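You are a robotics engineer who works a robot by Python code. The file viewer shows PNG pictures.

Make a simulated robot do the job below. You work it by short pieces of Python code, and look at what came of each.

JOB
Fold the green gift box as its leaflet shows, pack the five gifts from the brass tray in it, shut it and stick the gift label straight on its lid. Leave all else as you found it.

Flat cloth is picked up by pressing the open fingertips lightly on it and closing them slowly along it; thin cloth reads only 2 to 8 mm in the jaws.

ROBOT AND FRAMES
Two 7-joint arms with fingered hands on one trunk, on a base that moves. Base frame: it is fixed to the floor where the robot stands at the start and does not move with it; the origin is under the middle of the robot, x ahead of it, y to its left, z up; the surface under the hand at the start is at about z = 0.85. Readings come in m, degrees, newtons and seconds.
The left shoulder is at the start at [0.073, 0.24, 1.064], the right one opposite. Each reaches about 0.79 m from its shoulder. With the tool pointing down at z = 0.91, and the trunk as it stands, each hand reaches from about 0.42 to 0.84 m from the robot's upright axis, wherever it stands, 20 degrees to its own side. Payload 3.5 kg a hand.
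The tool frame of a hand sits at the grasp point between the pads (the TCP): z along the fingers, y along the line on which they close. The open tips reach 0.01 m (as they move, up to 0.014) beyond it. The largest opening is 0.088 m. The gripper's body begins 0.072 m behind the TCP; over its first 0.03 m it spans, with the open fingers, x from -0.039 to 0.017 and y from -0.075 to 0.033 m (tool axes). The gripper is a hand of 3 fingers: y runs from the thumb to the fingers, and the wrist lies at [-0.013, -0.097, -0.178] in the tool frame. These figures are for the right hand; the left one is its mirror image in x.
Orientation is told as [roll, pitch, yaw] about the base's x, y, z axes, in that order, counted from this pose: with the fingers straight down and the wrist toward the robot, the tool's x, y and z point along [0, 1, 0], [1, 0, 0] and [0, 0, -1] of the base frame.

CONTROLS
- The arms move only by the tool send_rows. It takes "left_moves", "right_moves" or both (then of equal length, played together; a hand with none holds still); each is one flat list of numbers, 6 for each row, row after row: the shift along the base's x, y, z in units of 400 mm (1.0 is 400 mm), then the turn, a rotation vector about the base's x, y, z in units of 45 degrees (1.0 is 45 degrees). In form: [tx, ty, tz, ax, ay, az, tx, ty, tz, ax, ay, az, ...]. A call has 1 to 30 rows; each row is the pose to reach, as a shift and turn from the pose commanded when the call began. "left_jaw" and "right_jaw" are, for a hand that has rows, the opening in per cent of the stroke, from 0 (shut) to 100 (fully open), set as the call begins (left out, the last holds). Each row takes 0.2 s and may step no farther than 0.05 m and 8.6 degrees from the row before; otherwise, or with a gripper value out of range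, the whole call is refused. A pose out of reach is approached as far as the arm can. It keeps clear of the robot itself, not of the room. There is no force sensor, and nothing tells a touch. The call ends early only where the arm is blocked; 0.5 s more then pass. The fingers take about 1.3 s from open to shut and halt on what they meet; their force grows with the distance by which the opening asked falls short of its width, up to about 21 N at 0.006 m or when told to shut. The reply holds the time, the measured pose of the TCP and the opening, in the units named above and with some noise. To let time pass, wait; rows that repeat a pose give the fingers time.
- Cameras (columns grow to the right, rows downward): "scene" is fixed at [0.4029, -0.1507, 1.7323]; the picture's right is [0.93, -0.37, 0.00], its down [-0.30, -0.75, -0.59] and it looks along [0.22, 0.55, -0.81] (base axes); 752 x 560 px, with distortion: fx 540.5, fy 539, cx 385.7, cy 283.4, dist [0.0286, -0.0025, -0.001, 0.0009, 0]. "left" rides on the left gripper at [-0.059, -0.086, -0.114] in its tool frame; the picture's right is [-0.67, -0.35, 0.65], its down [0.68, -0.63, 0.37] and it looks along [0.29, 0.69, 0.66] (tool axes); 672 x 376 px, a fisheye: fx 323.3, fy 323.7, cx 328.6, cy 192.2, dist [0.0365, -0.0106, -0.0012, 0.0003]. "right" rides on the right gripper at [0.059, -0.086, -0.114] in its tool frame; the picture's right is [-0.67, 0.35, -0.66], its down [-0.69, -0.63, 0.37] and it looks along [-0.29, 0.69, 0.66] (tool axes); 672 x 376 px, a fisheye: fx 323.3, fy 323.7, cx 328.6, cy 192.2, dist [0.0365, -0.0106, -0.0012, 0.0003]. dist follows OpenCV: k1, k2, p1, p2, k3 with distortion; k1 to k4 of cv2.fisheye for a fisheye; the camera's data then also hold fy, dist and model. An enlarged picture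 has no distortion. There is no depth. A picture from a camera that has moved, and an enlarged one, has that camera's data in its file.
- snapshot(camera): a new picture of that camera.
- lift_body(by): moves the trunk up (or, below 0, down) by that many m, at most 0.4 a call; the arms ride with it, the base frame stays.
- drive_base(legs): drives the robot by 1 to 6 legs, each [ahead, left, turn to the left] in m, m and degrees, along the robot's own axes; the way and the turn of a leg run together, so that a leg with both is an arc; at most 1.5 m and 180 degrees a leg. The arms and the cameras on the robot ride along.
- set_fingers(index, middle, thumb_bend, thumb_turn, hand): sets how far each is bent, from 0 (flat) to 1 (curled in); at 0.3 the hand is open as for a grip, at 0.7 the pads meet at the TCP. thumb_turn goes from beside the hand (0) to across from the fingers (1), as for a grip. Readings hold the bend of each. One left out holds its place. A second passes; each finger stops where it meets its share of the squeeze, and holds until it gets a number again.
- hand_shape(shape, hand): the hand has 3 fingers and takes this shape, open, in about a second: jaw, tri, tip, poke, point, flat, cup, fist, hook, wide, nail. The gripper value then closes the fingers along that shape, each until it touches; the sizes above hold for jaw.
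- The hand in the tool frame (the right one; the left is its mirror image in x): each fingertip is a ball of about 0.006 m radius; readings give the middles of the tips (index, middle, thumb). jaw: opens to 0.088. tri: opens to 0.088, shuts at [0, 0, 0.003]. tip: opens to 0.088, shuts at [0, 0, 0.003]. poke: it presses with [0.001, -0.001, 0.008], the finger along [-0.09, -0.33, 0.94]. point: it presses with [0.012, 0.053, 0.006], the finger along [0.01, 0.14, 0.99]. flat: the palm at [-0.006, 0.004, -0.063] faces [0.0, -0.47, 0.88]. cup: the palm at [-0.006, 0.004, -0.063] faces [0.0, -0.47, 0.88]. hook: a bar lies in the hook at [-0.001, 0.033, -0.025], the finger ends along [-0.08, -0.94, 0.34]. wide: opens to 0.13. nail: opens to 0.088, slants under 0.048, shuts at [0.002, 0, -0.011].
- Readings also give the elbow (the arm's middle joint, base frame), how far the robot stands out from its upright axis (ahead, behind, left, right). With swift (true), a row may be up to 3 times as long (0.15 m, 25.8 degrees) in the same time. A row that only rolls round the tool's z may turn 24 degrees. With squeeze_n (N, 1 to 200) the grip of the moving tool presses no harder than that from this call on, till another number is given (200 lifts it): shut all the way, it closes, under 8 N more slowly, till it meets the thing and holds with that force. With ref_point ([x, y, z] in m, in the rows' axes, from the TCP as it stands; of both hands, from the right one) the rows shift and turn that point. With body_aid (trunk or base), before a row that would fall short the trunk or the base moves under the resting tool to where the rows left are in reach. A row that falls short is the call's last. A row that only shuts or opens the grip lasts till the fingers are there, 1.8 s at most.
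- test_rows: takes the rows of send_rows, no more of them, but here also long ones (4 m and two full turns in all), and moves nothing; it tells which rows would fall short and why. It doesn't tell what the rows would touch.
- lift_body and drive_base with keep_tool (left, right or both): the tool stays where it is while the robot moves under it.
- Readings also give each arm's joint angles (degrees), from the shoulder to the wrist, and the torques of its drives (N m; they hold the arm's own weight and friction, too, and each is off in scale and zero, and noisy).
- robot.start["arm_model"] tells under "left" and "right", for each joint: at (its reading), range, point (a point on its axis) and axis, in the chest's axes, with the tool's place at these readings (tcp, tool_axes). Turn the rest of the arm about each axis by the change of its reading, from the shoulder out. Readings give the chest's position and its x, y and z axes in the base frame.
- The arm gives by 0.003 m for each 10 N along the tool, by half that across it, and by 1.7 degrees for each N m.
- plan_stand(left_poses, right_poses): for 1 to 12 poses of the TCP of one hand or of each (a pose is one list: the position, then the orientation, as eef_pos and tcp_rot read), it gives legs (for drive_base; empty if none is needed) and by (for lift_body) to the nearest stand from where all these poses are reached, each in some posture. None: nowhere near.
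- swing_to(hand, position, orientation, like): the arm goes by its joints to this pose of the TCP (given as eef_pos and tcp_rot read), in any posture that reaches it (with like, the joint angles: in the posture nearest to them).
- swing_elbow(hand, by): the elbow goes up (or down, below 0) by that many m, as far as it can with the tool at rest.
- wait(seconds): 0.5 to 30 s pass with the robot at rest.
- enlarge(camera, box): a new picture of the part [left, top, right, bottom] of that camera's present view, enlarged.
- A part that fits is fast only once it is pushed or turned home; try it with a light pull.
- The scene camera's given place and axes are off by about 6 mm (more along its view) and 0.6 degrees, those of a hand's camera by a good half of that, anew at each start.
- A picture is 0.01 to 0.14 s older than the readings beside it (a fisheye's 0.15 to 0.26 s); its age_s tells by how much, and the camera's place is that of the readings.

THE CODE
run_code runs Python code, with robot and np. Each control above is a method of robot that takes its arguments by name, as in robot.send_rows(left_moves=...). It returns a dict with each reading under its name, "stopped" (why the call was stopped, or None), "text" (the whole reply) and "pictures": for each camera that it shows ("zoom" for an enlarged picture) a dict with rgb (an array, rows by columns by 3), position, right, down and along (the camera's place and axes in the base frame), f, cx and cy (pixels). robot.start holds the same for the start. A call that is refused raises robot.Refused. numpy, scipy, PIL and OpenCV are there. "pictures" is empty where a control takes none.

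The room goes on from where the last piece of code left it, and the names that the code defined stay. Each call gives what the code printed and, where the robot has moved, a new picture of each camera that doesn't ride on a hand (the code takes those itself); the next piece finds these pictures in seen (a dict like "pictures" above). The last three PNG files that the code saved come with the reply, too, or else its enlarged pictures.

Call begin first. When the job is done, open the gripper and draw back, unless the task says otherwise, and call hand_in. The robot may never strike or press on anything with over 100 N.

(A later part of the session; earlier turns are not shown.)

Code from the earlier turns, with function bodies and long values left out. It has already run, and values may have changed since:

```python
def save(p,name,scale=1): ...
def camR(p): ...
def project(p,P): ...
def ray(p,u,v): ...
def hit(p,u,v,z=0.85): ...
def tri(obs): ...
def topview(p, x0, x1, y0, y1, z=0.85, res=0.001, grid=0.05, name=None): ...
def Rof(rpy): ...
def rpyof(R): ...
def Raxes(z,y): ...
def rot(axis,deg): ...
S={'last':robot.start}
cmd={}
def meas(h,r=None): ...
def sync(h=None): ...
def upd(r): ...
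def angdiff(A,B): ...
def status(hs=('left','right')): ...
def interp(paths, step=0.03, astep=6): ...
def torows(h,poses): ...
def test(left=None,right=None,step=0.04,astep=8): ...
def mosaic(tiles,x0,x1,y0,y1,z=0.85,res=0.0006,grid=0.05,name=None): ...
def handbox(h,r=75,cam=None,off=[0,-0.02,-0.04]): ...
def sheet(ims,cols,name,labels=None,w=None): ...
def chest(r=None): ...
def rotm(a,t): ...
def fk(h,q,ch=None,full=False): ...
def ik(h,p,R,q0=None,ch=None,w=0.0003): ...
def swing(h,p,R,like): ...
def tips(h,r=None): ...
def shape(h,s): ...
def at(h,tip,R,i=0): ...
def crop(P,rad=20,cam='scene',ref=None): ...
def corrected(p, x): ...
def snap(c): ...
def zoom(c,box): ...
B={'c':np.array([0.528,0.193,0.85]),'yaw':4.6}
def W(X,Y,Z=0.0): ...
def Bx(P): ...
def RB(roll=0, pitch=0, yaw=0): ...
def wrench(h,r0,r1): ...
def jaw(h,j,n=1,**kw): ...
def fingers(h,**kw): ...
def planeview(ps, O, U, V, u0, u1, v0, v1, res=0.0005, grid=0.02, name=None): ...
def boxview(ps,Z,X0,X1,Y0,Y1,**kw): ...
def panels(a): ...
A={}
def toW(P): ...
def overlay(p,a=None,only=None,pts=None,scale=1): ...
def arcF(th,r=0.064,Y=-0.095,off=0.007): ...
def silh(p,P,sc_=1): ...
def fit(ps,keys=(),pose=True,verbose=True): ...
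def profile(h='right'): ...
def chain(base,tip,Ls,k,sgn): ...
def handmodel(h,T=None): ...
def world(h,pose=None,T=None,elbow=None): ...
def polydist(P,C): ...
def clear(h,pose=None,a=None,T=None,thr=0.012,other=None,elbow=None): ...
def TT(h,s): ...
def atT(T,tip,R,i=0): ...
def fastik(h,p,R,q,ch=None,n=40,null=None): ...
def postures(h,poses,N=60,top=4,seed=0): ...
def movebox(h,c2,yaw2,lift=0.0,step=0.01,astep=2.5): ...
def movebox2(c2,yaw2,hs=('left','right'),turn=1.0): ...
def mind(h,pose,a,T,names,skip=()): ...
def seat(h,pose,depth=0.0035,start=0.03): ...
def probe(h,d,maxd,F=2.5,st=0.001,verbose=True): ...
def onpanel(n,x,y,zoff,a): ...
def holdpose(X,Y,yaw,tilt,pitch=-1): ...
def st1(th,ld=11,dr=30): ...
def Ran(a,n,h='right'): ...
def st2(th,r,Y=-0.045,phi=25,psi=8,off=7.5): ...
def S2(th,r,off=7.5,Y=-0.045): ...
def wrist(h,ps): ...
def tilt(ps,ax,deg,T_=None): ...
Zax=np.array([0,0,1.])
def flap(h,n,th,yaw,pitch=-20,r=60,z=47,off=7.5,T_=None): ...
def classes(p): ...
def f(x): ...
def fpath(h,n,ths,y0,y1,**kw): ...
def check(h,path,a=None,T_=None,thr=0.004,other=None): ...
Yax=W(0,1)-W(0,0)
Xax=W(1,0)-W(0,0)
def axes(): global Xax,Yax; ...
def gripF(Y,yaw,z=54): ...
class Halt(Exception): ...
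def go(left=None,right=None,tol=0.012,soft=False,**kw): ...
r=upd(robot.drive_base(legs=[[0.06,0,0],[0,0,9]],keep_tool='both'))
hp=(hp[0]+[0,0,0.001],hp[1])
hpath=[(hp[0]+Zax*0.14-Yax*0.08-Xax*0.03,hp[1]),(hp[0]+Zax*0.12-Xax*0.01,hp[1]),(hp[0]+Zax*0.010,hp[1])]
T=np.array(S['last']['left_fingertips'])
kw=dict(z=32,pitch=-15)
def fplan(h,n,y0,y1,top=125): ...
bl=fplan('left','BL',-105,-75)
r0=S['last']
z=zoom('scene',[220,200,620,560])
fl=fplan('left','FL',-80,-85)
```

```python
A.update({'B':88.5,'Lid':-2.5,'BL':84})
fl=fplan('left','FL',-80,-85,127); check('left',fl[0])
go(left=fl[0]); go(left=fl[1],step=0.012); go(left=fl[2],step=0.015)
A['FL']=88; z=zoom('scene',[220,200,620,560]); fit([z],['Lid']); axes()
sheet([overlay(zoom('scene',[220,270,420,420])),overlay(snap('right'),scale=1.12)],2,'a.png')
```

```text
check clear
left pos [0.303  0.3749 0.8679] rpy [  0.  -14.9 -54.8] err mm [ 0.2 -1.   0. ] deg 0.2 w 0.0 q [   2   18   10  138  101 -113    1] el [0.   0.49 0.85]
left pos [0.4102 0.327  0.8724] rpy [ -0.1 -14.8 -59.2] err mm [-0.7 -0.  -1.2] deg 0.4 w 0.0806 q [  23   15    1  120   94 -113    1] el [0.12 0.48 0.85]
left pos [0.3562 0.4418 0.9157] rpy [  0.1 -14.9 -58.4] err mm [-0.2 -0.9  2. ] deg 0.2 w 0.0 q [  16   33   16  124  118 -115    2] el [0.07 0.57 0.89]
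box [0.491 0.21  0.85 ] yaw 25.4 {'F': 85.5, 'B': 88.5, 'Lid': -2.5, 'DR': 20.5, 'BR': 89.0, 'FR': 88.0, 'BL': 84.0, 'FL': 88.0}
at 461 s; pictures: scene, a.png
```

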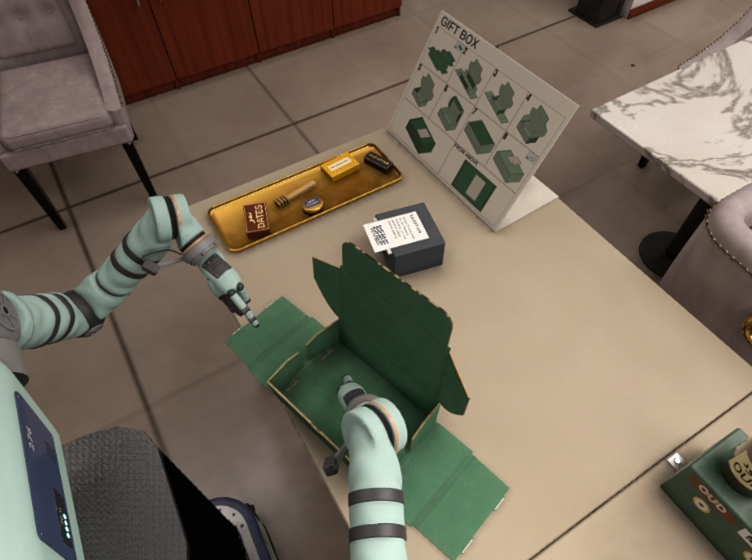

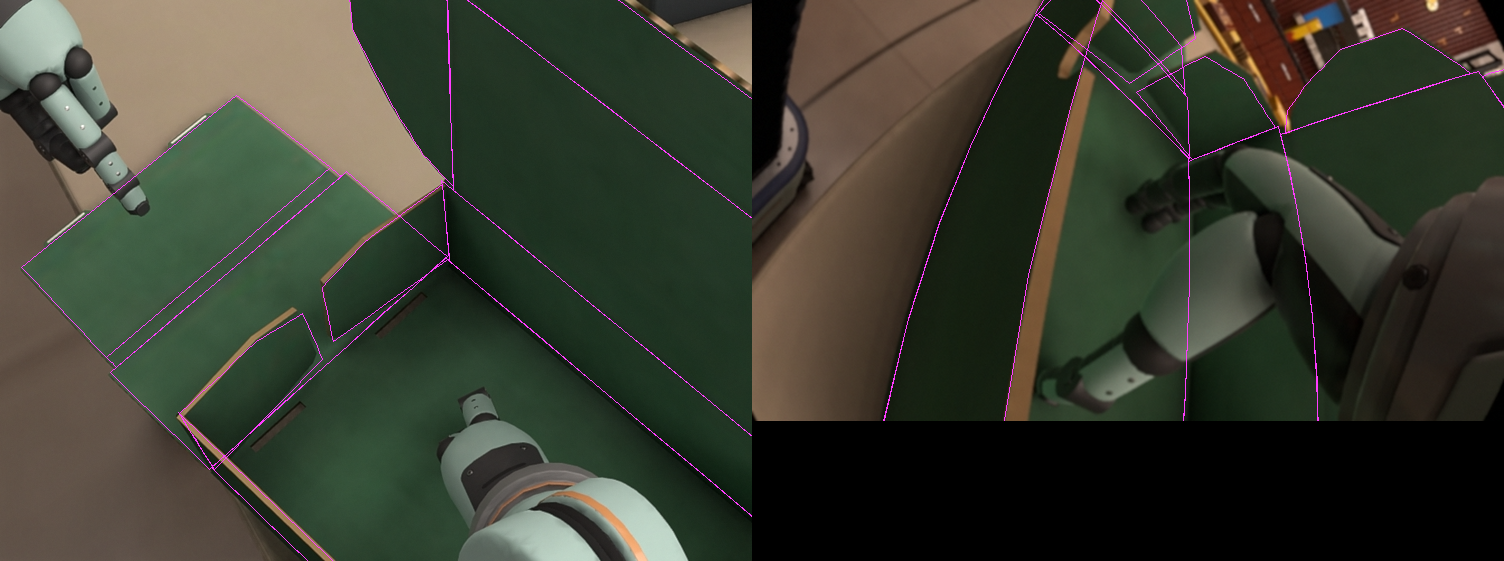

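```python
A.update({'FL':84})
hp=holdpose(-0.005,-0.035,72,8,pitch=-1.8); hp=(hp[0]+[0,0,0.001],hp[1])
go(right=[(cmd['right'][0]+Zax*0.015,cmd['right'][1]),(hp[0]+Zax*0.010,hp[1])],quiet=True); r0=S['last']
go(right=(hp[0]-Zax*0.006,hp[1])); print(wrench('right',r0,S['last']),clear('right',thr=0.01))
go(left=(cmd['left'][0]+Zax*0.07,RB(0,-12,-88)))
def thumbhook(h):
    shape(h,'nail'); jaw(h,45); fingers(h,index=0,middle=0); upd(robot.wait(seconds=2.5)); return np.array(S['last'][h+'_fingertips'])
T=thumbhook('left'); print(T)
def wing(h,s,m,i,x=0,y=261,off=7.5,pitch=-12,yawd=0):
    n='L' if h=='left' else 'R'; sg=1 if h=='left' else -1; a=dict(A); a.update({'S'+n:s,'M'+n:m,'I'+n:i})
    return atT(T,onpanel('I'+n,x,y*sg,-off,a),RB(0,pitch,-sg*(88-yawd)),2),a
Rw=RB(0,-12,-88)
app=[atT(T,W(-0.058,0.295,0.09),Rw,2),atT(T,W(-0.058,0.295,-0.011),Rw,2),atT(T,W(-0.058,0.262,-0.011),Rw,2)]
seq=[(0,0,0,-58),(8,4,4,-55),(16,8,7,-45),(28,14,12,-30),(40,16,14,-15),(55,16,14,-10),(70,16,14,-10),(85,18,15,-10),(90,30,25,-10)]
check('left',app,thr=0.002)
for q in seq: ps,a=wing('left',*q); print(q,clear('left',ps,a,T,thr=0.01,other=world('right')))
print(test(left=app+[wing('left',*q)[0] for q in seq]))
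```

```text
right pos [0.4986 0.1748 0.8593] rpy [-8.3 -1.8 97.1] err mm [-2.9 -1.4  3.8] deg 0.4 w 0.0797 q [ 66  44 -58  94 103 -65 -21] el [ 0.36 -0.18  1.03]
[-0.8823  0.6186 13.8009] base/th3:-5 base/idx3:-4 base/mid3:-3 table/th3:-3 table/idx3:-2 table/mid3:-1
left pos [0.3576 0.4434 0.9841] rpy [  0.  -12.1 -62.9] err mm [1.2 0.7 0.4] deg 0.3 w 0.0 q [  25   46   14  124  130 -116   12] el [0.1  0.62 0.94]
[[-0.01    0.0804 -0.0195]
 [ 0.0089  0.0768 -0.0081]
 [ 0.0001 -0.0276 -0.0103]]
check [(10, 'SL/mid3:1 ML/mid3:1'), (11, 'SL/mid3:1'), (12, 'SL/mid3:1'), (13, 'IL/th2:0 IL/th3:0 SL/mid3:1')]
(0, 0, 0, -58) IL/th3:-4 IL/th2:-3 SL/mid3:5 table/mid3:7
(8, 4, 4, -55) IL/th3:0 IL/th2:1
(16, 8, 7, -45) IL/th3:0 IL/th2:4
(28, 14, 12, -30) IL/th3:1
(40, 16, 14, -15) IL/th3:1
(55, 16, 14, -10) IL/th3:1
(70, 16, 14, -10) IL/th3:1
(85, 18, 15, -10) IL/th3:1
(90, 30, 25, -10) IL/th3:0 other wrist/idx3:25
every row is in reach
left fingertips at the last pose, as now bent (base frame): [[0.488, 0.176, 1.003], [0.507, 0.182, 0.995], [0.45, 0.272, 0.972]]
at 475 s; pictures: scene
```

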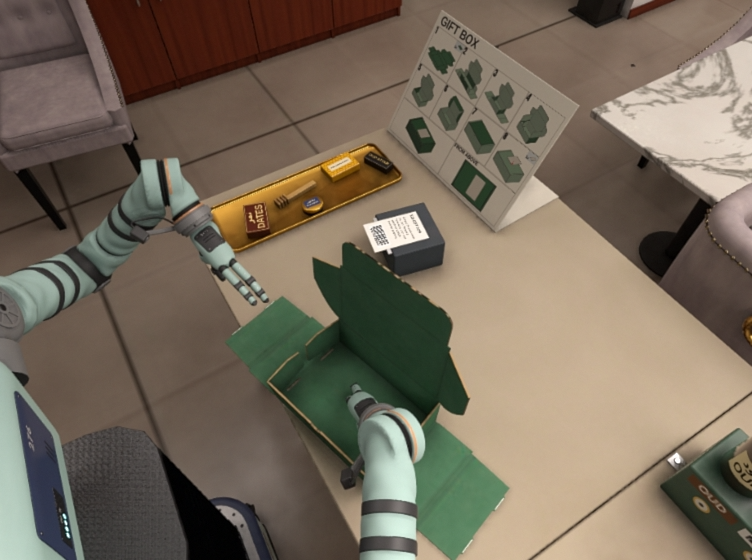

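```python
r=upd(robot.wait(seconds=1.5)); T=np.array(r['left_fingertips']); print(T)
Rw=RB(0,-15,-88)
app=[atT(T,W(-0.058,0.297,0.09),Rw,2),atT(T,W(-0.058,0.297,-0.012),Rw,2),atT(T,W(-0.058,0.264,-0.012),Rw,2)]
go(left=app[:2]); go(left=app[2],step=0.012); l0=S['last']
go(left=[wing('left',*q,pitch=-14)[0] for q in seq[1:5]],step=0.012); print(wrench('left',l0,S['last']))
A.update(wing('left',*seq[4])[1]); z=zoom('scene',[200,240,420,410]); r_=snap('right')
sheet([overlay(z),overlay(r_,scale=1.12)],2,'a.png')
```

```text
[[-0.01    0.0804 -0.0195]
 [ 0.0089  0.0889 -0.0173]
 [ 0.0001 -0.0276 -0.0103]]
left pos [0.3251 0.4264 0.8368] rpy [  0.1 -14.9 -62.6] err mm [ 0.5 -0.9  1.6] deg 0.1 w 0.0929 q [   6   21   16  123  112 -117  -13] el [0.02 0.52 0.85]
left pos [0.338  0.3973 0.8362] rpy [  0.  -14.9 -62.6] err mm [-0.8 -0.2  1. ] deg 0.1 w 0.0952 q [   8   18   12  123  107 -117  -10] el [0.03 0.5  0.84]
left pos [0.4023 0.3672 0.9536] rpy [  0.  -14.2 -62.4] err mm [1.3 0.4 0.1] deg 0.3 w 0.0939 q [  31   30    4  122  114 -116   13] el [0.15 0.55 0.9 ]
[ 0.4049 -9.4703 -8.0491]
at 486 s; pictures: scene, a.png
```

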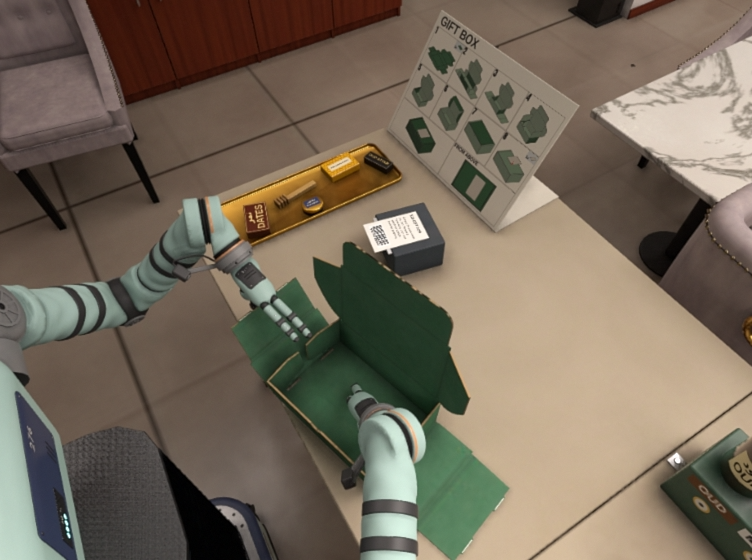

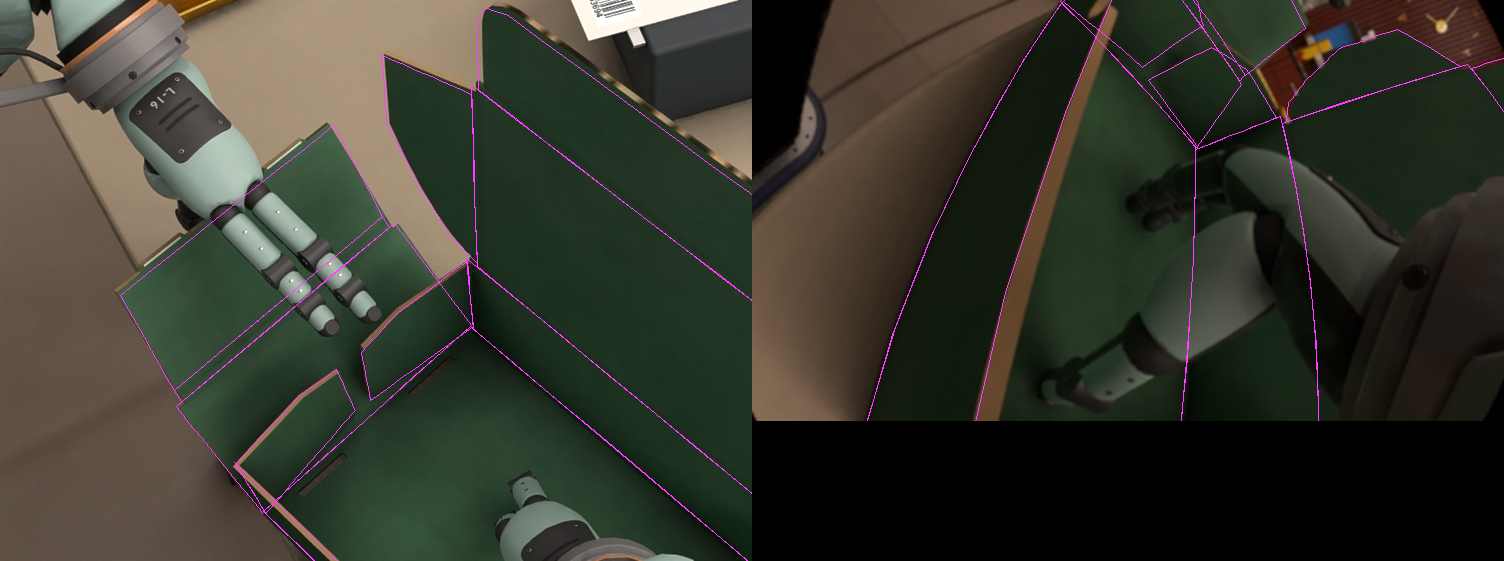

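```python
go(left=[wing('left',*q,pitch=-14)[0] for q in [(55,16,14,-10),(70,16,14,-10)]],step=0.012)
A.update(wing('left',70,16,14)[1]); i1=overlay(zoom('scene',[200,240,420,410]))
go(left=[wing('left',*q,pitch=-18)[0] for q in [(80,17,15,-10),(88,22,19,-10)]],step=0.008)
A.update(wing('left',88,22,19)[1]); A.update({'FL':89,'BL':89}); z=zoom('scene',[200,240,420,410])
sheet([i1,overlay(z),snap('left'),z],2,'a.png')
```

```text
left pos [0.4325 0.31   0.9841] rpy [  0.1 -14.2 -62.6] err mm [-0.8 -0.4  0.5] deg 0.2 w 0.0938 q [  42   26   -3  118  108 -116   21] el [0.21 0.52 0.92]
left pos [0.4564 0.2623 0.9804] rpy [ -0.1 -17.9 -62.6] err mm [-0.1  0.7 -0.8] deg 0.1 w 0.0945 q [  44   17   -6  114   98 -112   17] el [0.22 0.48 0.91]
at 492 s; pictures: scene, a.png
```

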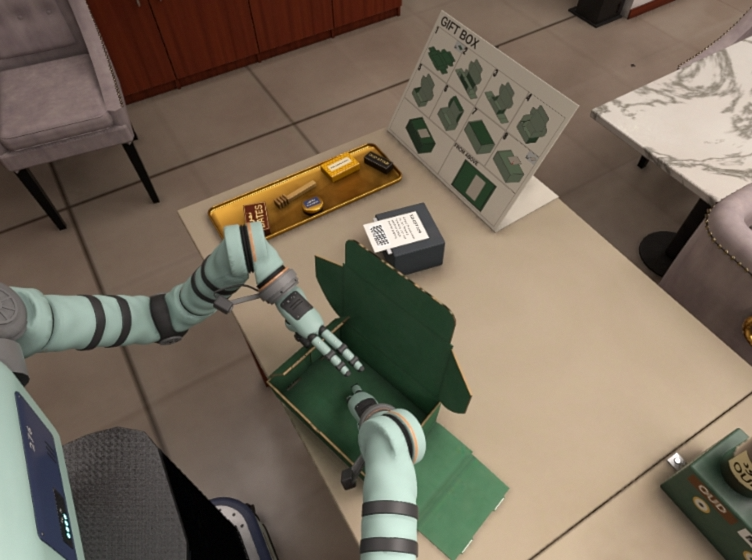

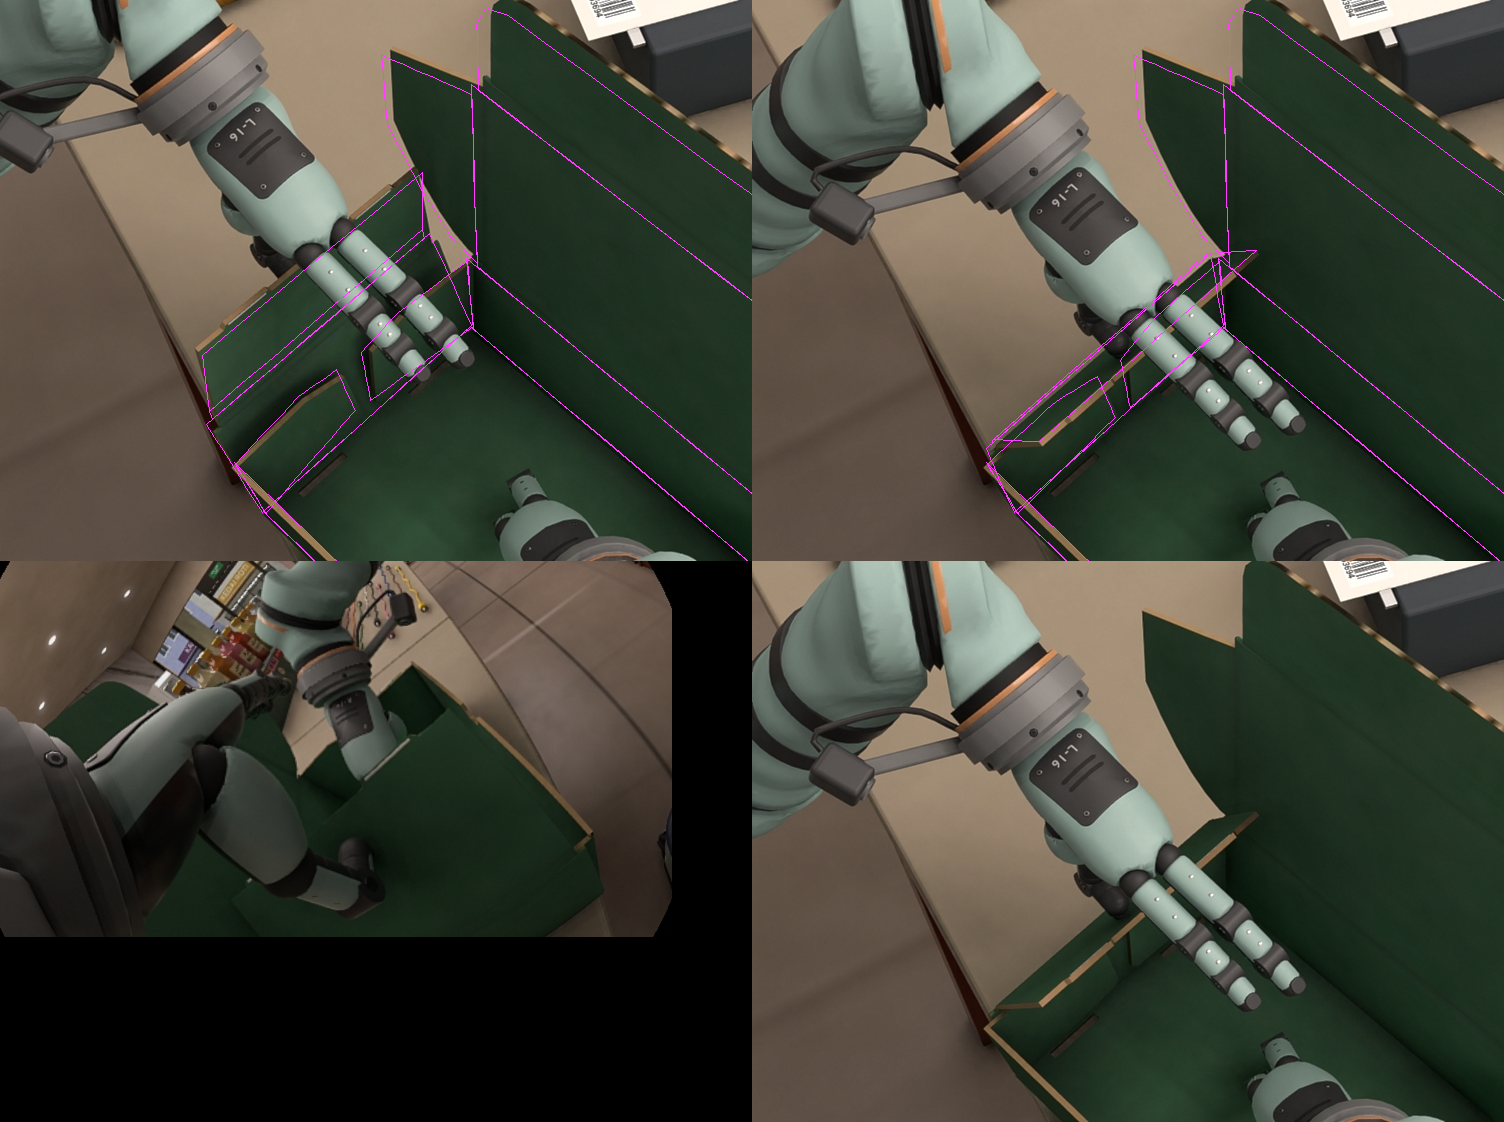

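```python
go(left=[wing('left',*q,pitch=-14)[0] for q in [(78,14,12,-10),(65,8,6,-10),(52,2,2,-10),(42,0,0,-10)]],step=0.015)
go(left=(cmd['left'][0]+Yax*0.05+Zax*0.06,cmd['left'][1]))
go(right=[(cmd['right'][0]+Zax*0.12-Xax*0.01,cmd['right'][1]),(cmd['right'][0]+Zax*0.15-Xax*0.04-Yax*0.22,cmd['right'][1])])
A.update({'SL':55,'ML':3,'IL':3,'FL':85,'BL':85,'B':86}); z=zoom('scene',[220,200,620,560]); l=snap('left'); fit([z,l],['SL','ML','Lid','DR']); axes()
sheet([overlay(z),overlay(l,scale=1.12)],2,'a.png')
```

```text
left pos [0.3964 0.387  0.9373] rpy [  0.2 -14.  -62.5] err mm [-0.3 -0.5  1.5] deg 0.2 w 0.093 q [  28   30    7  121  115 -118    9] el [0.13 0.55 0.89]
left pos [0.3771 0.4326 0.9957] rpy [  0.2 -14.  -62.5] err mm [ 1.9 -0.1 -0.1] deg 0.2 w 0.093 q [  30   43   13  121  129 -118   14] el [0.13 0.61 0.94]
right pos [ 0.5602 -0.0414  1.0041] rpy [-8. -2. 97.] err mm [ 0.5 -1.7 -1.4] deg 0.4 w 0.0849 q [ 68  71 -43  86 143 -91 -38] el [ 0.31 -0.28  1.12]
box [0.491 0.209 0.85 ] yaw 25.4 {'F': 85.5, 'B': 86.0, 'Lid': -1.5, 'DR': 25.5, 'BR': 89.0, 'FR': 88.0, 'BL': 85.0, 'FL': 85.0, 'SL': 66.0, 'ML': 1.0, 'IL': 3.0}
at 502 s; pictures: scene, a.png
```

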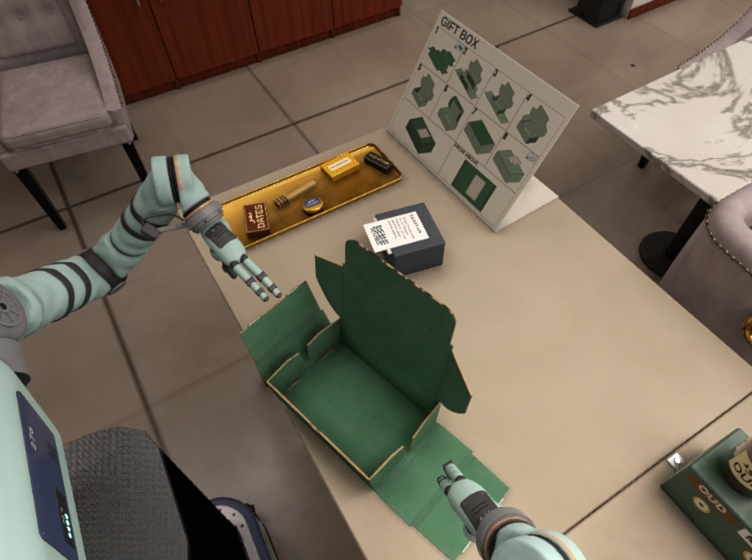

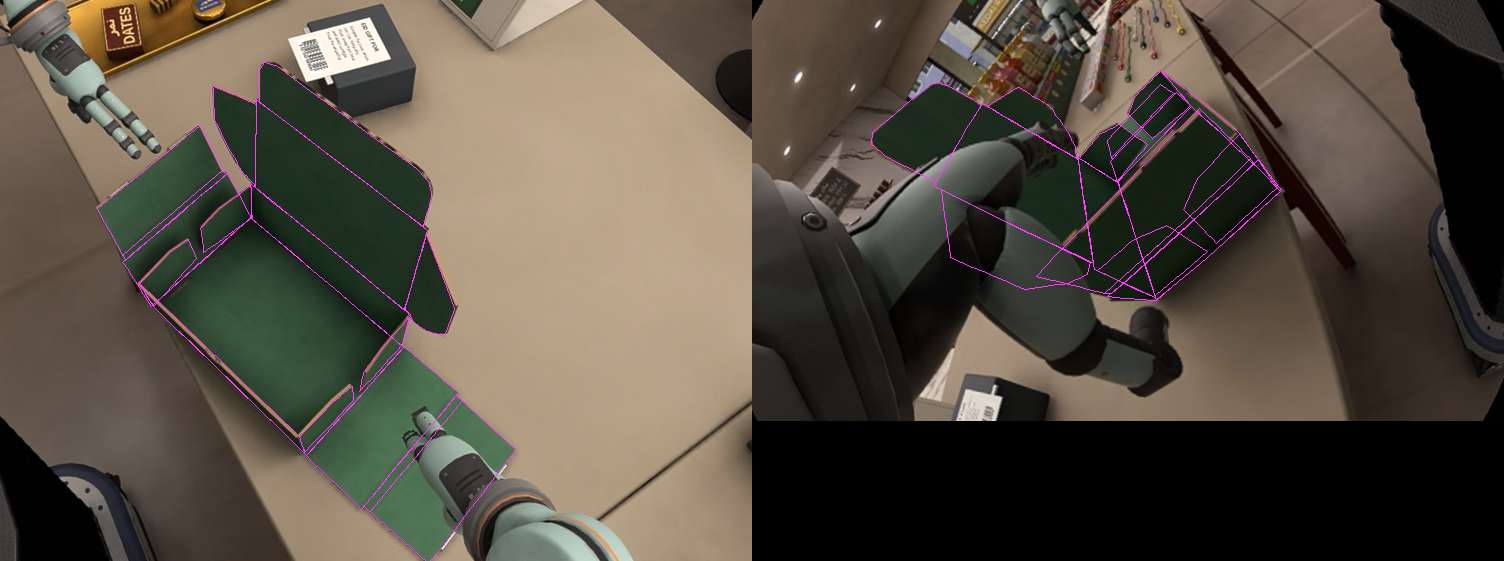

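```python
shape('left','jaw'); go(left=[cmd['left']],right=[cmd['right']],left_jaw=45,right_jaw=45,quiet=True)
go(right=(np.array([0.48,-0.05,1.02]),Rof([0,0,50])),left=(np.array([0.36,0.44,1.06]),Rof([0,0,-30])))
r=upd(robot.drive_base(legs=[[-0.04,0,0]],keep_tool='both')); sync(); print(r['robot x, y, heading'])
gl=gripF(0.075,-25); gr=gripF(-0.075,12)
def moved(ps,c2,yaw2,turn=0.8):
    d=yaw2-B['yaw']; return (np.array([c2[0],c2[1],0.85])+rot([0,0,1],d)@(ps[0]-B['c']),rot([0,0,1],d*turn)@ps[1])
tgt=((0.497,0.19),-8)
Q=postures('left',[(gl[0]+Zax*0.08,gl[1]),gl,moved(gl,*tgt,0.7)],N=40,top=3)
print(clear('right',gr,T=TT('right','shut'),other=world('left',gl,TT('left','shut'))))
print(test(right=[(gr[0]+Zax*0.08,gr[1]),gr,moved(gr,*tgt,0.7),(moved(gr,*tgt,0.7)[0]+Zax*0.08,moved(gr,*tgt,0.7)[1])]))
```

```text
left pos [0.3594 0.4372 1.0604] rpy [ -0.1   0.  -30.1] err mm [-0.6 -2.8  0.4] deg 0.1 w 0.0392 q [  42   68    3  132  124 -114   59] el [0.13 0.67 1.06]
right pos [ 0.481  -0.054   1.0213] rpy [ 0.  -0.5 49.7] err mm [ 1.  -4.   1.3] deg 0.6 w 0.0377 q [ 65  95 -47 121 117 -62  18] el [ 0.23 -0.34  1.19]
[-0.047, 0.1484, 7.1]
margin 32 [108  51 -87 126  89 -93 126] -> [ 93  57 -89 117  69 -61  84] el [0.25 0.53 1.23] [0.23 0.58 1.17]
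margin 27 [103  50 -82 126  90 -97 126] -> [ 88  57 -84 117  70 -65  82] el [0.26 0.53 1.21] [0.23 0.58 1.15]
margin 25 [ 132   46 -114  126   84  -66  128] -> [ 119   50 -121  117   57  -39  100] el [0.23 0.48 1.33] [0.24 0.52 1.27]
F/idx3:-2 F/th3:0 F/mid3:0 F/th2:8 F/idx2:8 F/mid2:11
every row is in reach
right fingertips at the last pose, as now bent (base frame): [[0.429, 0.138, 0.981], [0.433, 0.124, 0.981], [0.381, 0.12, 0.982]]
at 508 s; pictures: scene
```

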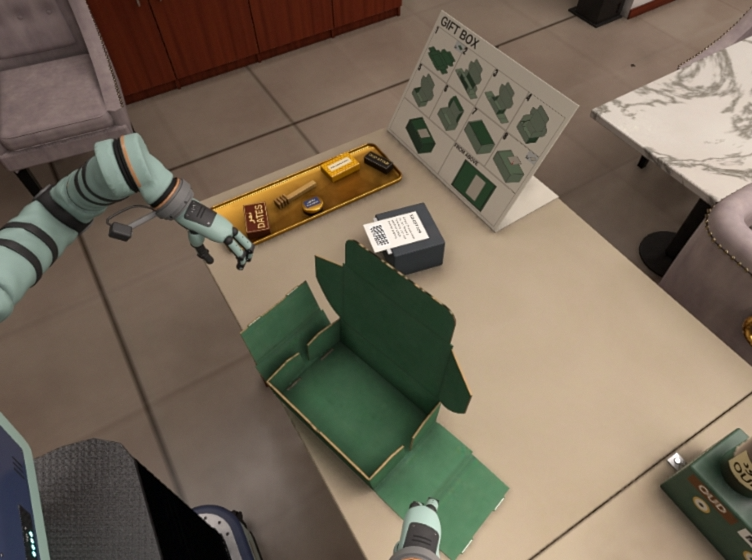

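```python
pre=(gl[0]+Zax*0.16-Xax*0.01+Yax*0.02,gl[1]); q,e=fastik('left',*pre,Q[0]); print(q,e)
swing('left',*pre,q)
check('left',[(gl[0]+Zax*0.06,gl[1]),gl],thr=0.003)
go(left=[(gl[0]+Zax*0.06,gl[1]),gl],right=[(gr[0]+Zax*0.07,gr[1]),gr])
go(left=[cmd['left']]*2,right=[cmd['right']]*2,left_jaw=0,right_jaw=0,quiet=True)
movebox2(*tgt,turn=0.7)
go(left=[cmd['left']],right=[cmd['right']],left_jaw=45,right_jaw=45,quiet=True)
go(left=(cmd['left'][0]+Zax*0.07,cmd['left'][1]),right=(cmd['right'][0]+Zax*0.07,cmd['right'][1]),quiet=True)
go(right=(np.array([0.40,-0.12,1.0]),Rof([0,0,60])))
z=zoom('scene',[260,200,640,560]); fit([z],['Lid','SL']); axes(); overlay(z).save('a.png')
```

```text
[117.155   58.1171 -81.8487 128.1758 104.0204 -94.7884 121.2738] 0.00018137795767407482
left pos [0.3667 0.2554 1.0658] rpy [-0.1  0.2  0.5] err mm [0. 0. 0.] deg 0.0 w 0.0389 q [118  58 -82 129 105 -95 122] el [0.22 0.55 1.28]
check clear
left pos [0.3843 0.2426 0.9053] rpy [ 0.2 -0.3  0.4] err mm [-0.2  1.1  0.5] deg 0.4 w 0.0389 q [ 99  46 -92 126  75 -93 132] el [0.27 0.52 1.18]
right pos [0.4507 0.1065 0.9055] rpy [ 0.   0.  37.5] err mm [1.8 0.5 0.7] deg 0.1 w 0.0377 q [ 71  59 -64 120  74 -75  72] el [ 0.31 -0.24  1.1 ]
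left pos [0.4264 0.2771 0.9034] rpy [ -0.1  -0.2 -22.7] err mm [ 0.4  1.4 -1.4] deg 0.4 w 0.0001 q [ 93  57 -90 119  68 -62  85] el [0.23 0.58 1.17]
right pos [0.4075 0.1269 0.9052] rpy [-0.2 -0.5 13.7] err mm [ 2.4 -0.3  0.4] deg 0.6 w 0.0001 q [  76   50  -70  128   74 -106  121] el [ 0.33 -0.2   1.09]
right pos [ 0.4005 -0.1186  1.    ] rpy [ 0.  -0.3 59.8] err mm [0.5 1.4 0. ] deg 0.4 w 0.0394 q [ 47 110 -41 122 138 -52 -19] el [ 0.12 -0.36  1.23]
box [0.4955 0.1905 0.85  ] yaw -8.3 {'F': 85.5, 'B': 86.0, 'Lid': -1.5, 'DR': 25.5, 'BR': 89.0, 'FR': 88.0, 'BL': 85.0, 'FL': 85.0, 'SL': 65.0, 'ML': 1.0, 'IL': 3.0}
at 522 s; pictures: scene, a.png
```

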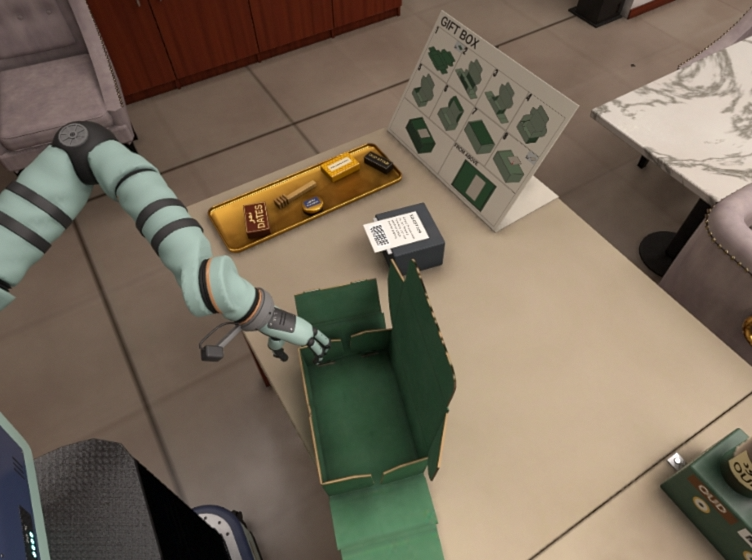

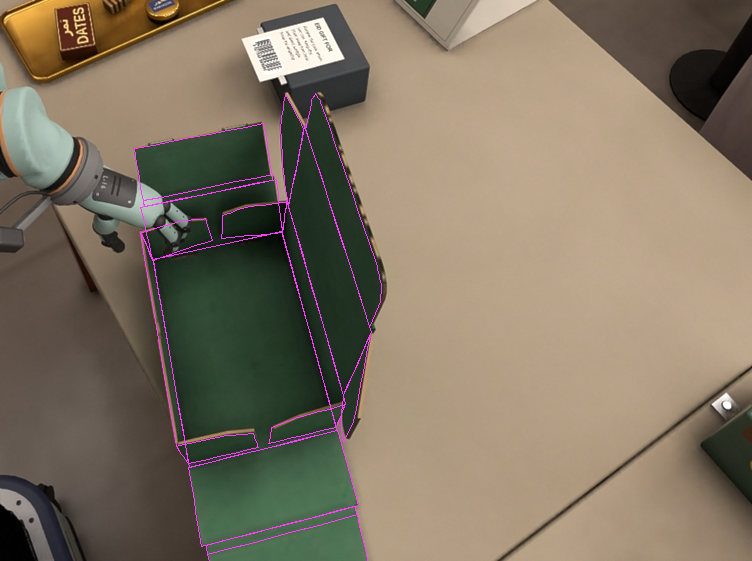

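```python
A['DR']=20
go(left=(cmd['left'][0]+Zax*0.03+Xax*0.04-Yax*0.04,RB(0,0,-55)),quiet=True)
r=upd(robot.drive_base(legs=[[0.10,-0.01,0],[0,0,-13]],keep_tool='both')); sync(); print(r['robot x, y, heading']); status()
jaw('left',100)
hp0=holdpose(0.012,0.028,-85,0,pitch=-1.5); hp1=holdpose(0.014,0.028,-85,-14,pitch=-1.5)
print(clear('left',hp0,thr=0.02),'|',clear('left',hp1,thr=0.02))
hpath=[(hp0[0]+Zax*0.12-Xax*0.01,hp0[1]),(hp0[0]+Zax*0.012,hp0[1])]; check('left',hpath); print(test(left=hpath+[hp1]))
```

```text
[0.0515, 0.1544, -6.4]
left pos [0.4626 0.2284 1.003 ] rpy [  0.1  -0.2 -63.8] err mm [0. 0. 0.] deg 0.0 w 0.038 q [ 99  82 -81 136 102 -52  36] el [0.35 0.6  1.23]
right pos [ 0.3997 -0.1208  1.0001] rpy [ 0.2  0.2 60. ] err mm [0. 0. 0.] deg 0.0 w 0.0394 q [ 50 100 -34 133 130 -60  -4] el [ 0.13 -0.39  1.19]
base/mid3:0 base/th3:0 base/idx3:1 table/mid3:2 table/th3:2 table/idx3:3 base/mid2:14 base/idx2:15 table/mid2:16 table/idx2:17 base/th2:19 | DL/wrist:-13 Lid/wrist:-8 base/mid3:-3 table/mid3:-1 base/th3:0 base/idx3:2 table/th3:2 table/idx3:4 base/mid2:12 IL/wrist:13 table/mid2:14 base/idx2:16 table/idx2:18 base/th2:19
check clear
every row is in reach
left fingertips at the last pose, as now bent (base frame): [[0.504, 0.168, 0.86], [0.518, 0.165, 0.856], [0.515, 0.266, 0.858]]
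at 534 s; pictures: scene
```

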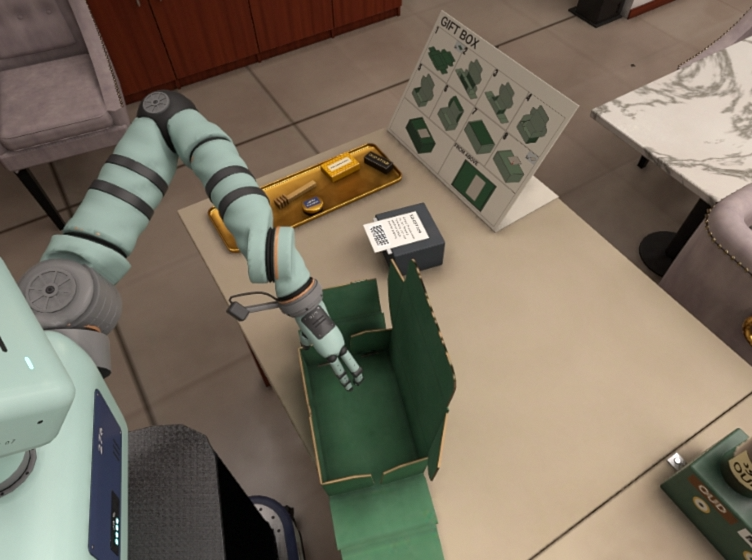

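```python
go(left=hpath,quiet=True); l0=S['last']
go(left=(hp0[0]-Zax*0.002,hp0[1]),quiet=True); print(wrench('left',l0,S['last']))
hp1=holdpose(0.016,0.026,-85,-17,pitch=-1.5)
go(left=(hp1[0]-Zax*0.002,hp1[1]),astep=3); print(Bx(tips('left')))
z=zoom('scene',[260,200,640,560]); A['Lid']=-5; A['B']=82; fit([z],['Lid','B','DR']); axes()
T=thumbhook('right'); r=upd(robot.wait(seconds=1.5)); T=np.array(r['right_fingertips']); print(T)
sheet([overlay(z),overlay(snap('right'),scale=1.12)],2,'a.png')
def pp(a,n1,n2):
    P=panels(a); Q=P[n1]; pts=np.concatenate([np.linspace(Q[i],Q[(i+1)%len(Q)],25) for i in range(len(Q))]); return polydist(P[n2],pts).min()
print([round(pp(dict(A,SR=s,MR=16,IR=14),'IR','DR')*1000,1) for s in range(40,92,5)])
```

```text
[0.4363 0.9875 5.4436]
left pos [0.5146 0.2145 0.8626] rpy [-16.8  -2.7 -93.2] err mm [-0.5  0.6  4.1] deg 1.2 w 0.0806 q [ 75  58 -77  93 143 -66 -31] el [0.41 0.53 1.1 ]
[[ 0.014  -0.0224  0.0135]
 [ 0.026  -0.0215  0.0103]
 [ 0.0105  0.0756  0.0095]]
box [0.4975 0.192  0.85  ] yaw -8.8 {'F': 85.5, 'B': 82.0, 'Lid': -6.5, 'DR': 22.0, 'BR': 89.0, 'FR': 88.0, 'BL': 85.0, 'FL': 85.0, 'SL': 65.0, 'ML': 1.0, 'IL': 3.0}
[[ 0.0097  0.081  -0.0199]
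 [-0.0091  0.0888 -0.0163]
 [ 0.0006 -0.0253 -0.0111]]
[np.float64(43.9), np.float64(31.2), np.float64(19.2), np.float64(10.0), np.float64(8.4), np.float64(7.6), np.float64(7.6), np.float64(8.1), np.float64(8.4), np.float64(9.1), np.float64(11.0)]
at 547 s; pictures: scene, a.png
```

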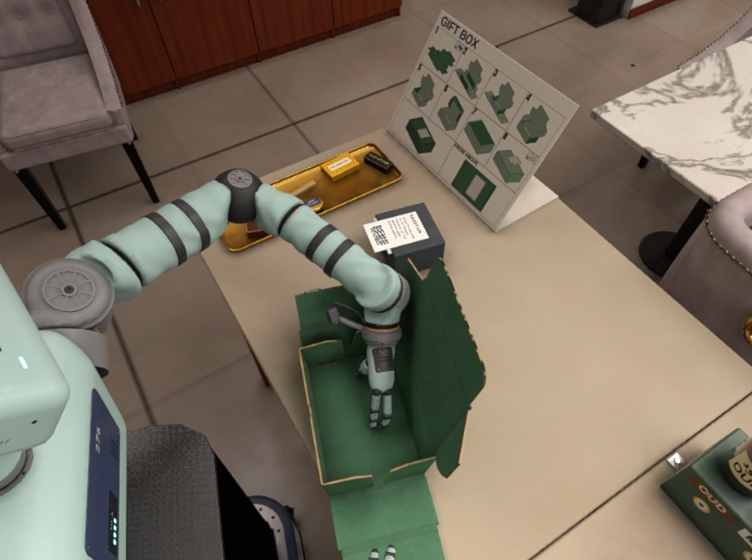

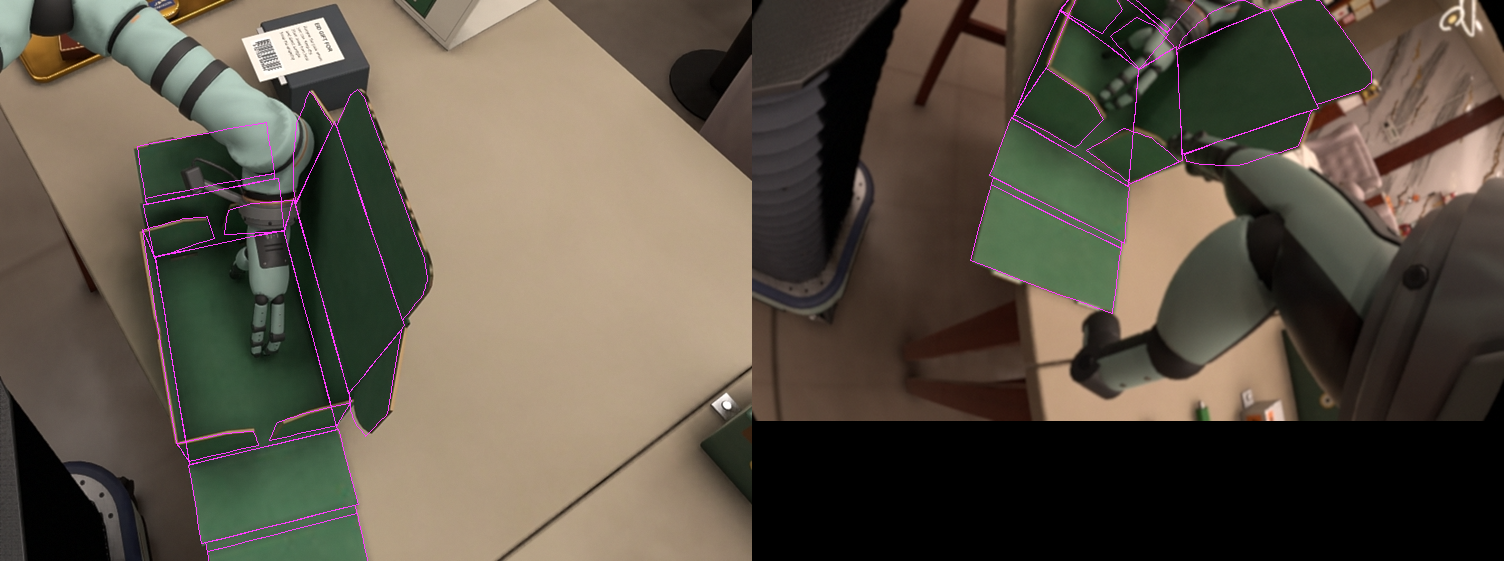

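```python
go(left=(cmd['left'][0]-Zax*0.001,cmd['left'][1]),quiet=True)
Rw=RB(0,-15,88)
app=[atT(T,W(-0.058,-0.297,0.09),Rw,2),atT(T,W(-0.058,-0.297,-0.012),Rw,2),atT(T,W(-0.058,-0.264,-0.012),Rw,2)]
seq=[(8,4,4,-55),(16,8,7,-45),(28,14,12,-30),(40,16,14,-20),(55,16,14,-15),(70,16,14,-15),(80,17,15,-15),(88,22,19,-15)]
print(test(right=app+[wing('right',*q,pitch=-14)[0] for q in seq]))
for q in seq[3:]: ps,a=wing('right',*q,pitch=-14); print(q,clear('right',ps,a,T,thr=0.01,other=world('left')))
go(right=app[:2]); go(right=app[2],step=0.012)
go(right=[wing('right',*q,pitch=-14)[0] for q in seq[:5]],step=0.012)
A.update(wing('right',*seq[4])[1]); z=zoom('scene',[300,380,520,560])
sheet([overlay(z),overlay(snap('left'),scale=1.12)],2,'a.png')
```

```text
every row is in reach
right fingertips at the last pose, as now bent (base frame): [[0.478, 0.206, 1.016], [0.498, 0.211, 1.014], [0.468, 0.104, 0.982]]
(40, 16, 14, -20) IR/th3:0
(55, 16, 14, -15) IR/th3:1
(70, 16, 14, -15) IR/th3:0
(80, 17, 15, -15) IR/th3:1
(88, 22, 19, -15) IR/th3:0
right pos [ 0.3995 -0.0667  0.8331] rpy [  0.2 -15.1  79.1] err mm [-1.2 -0.7 -0.7] deg 0.2 w 0.0928 q [ 29  72 -40 120 122 -51 -45] el [ 0.16 -0.38  1.04]
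right pos [ 0.4023 -0.0352  0.8339] rpy [  0.1 -15.1  79. ] err mm [-3.4 -1.8  0.1] deg 0.3 w 0.0948 q [ 33  68 -44 121 113 -50 -36] el [ 0.18 -0.36  1.02]
right pos [0.4624 0.0423 0.971 ] rpy [ -0.2 -14.1  79.1] err mm [ 1.3 -1.6 -0.5] deg 0.3 w 0.0946 q [ 63  62 -47 120 115 -60  -6] el [ 0.29 -0.33  1.08]
at 555 s; pictures: scene, a.png
```

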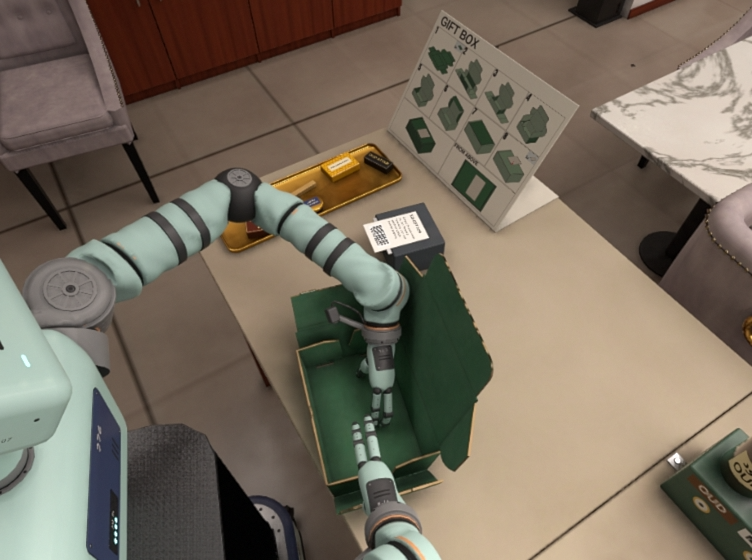

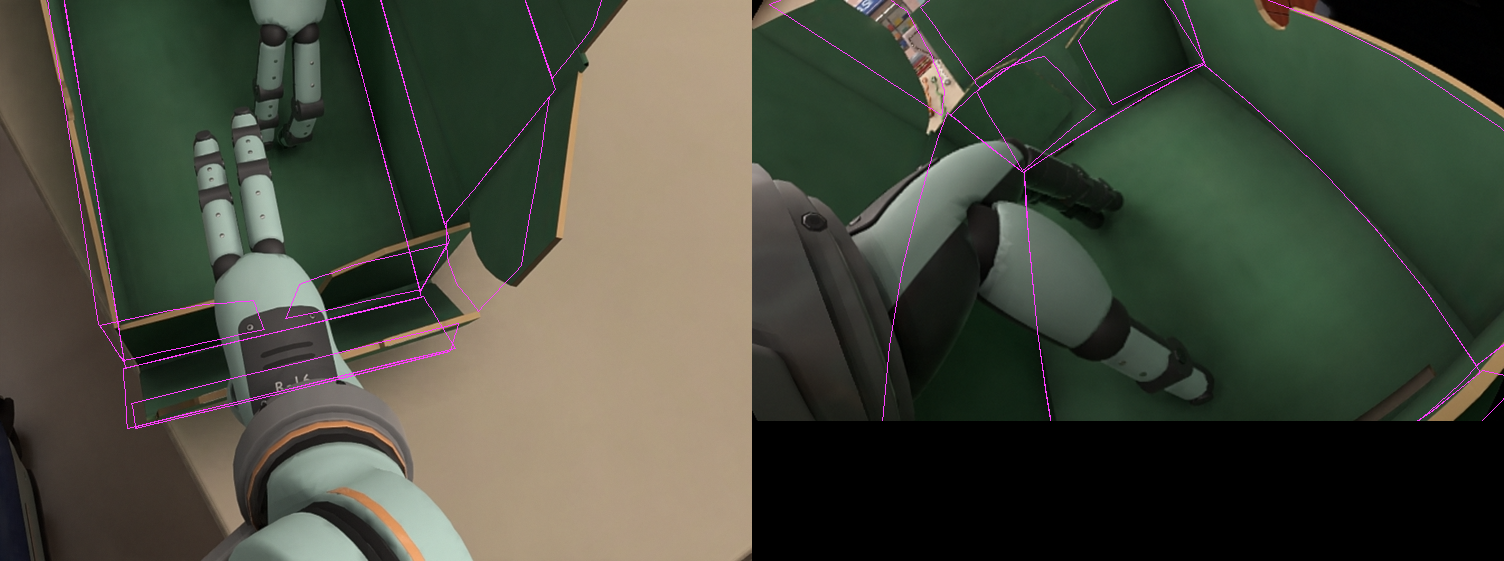

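```python
l0=S['last']; go(left=(cmd['left'][0]-Zax*0.002,cmd['left'][1]),quiet=True); print(wrench('left',l0,S['last']),Bx(tips('left')))
B['yaw']=-6; z=zoom('scene',[260,200,640,560]); l=snap('left'); fit([z],['Lid','B','DR']); axes()
sheet([overlay(z),overlay(zoom('scene',[300,380,520,560]))],2,'a.png')
print(Bx(tips('right')[2]),Bx(onpanel('IR',-15,-261,-7.5,A)))
```

```text
[0.78   0.972  2.6909] [[ 0.0154 -0.0242  0.0127]
 [ 0.0291 -0.0246  0.0086]
 [ 0.0093  0.0733  0.0085]]
box [0.5005 0.1945 0.85  ] yaw -5.0 {'F': 85.5, 'B': 82.0, 'Lid': -8.5, 'DR': 20.0, 'BR': 89.0, 'FR': 88.0, 'BL': 85.0, 'FL': 85.0, 'SL': 65.0, 'ML': 1.0, 'IL': 3.0, 'SR': 55.0, 'MR': 16.0, 'IR': 14.0}
[-0.0294 -0.1841  0.1245] [-0.015  -0.1791  0.1261]
at 556 s; pictures: scene, a.png
```

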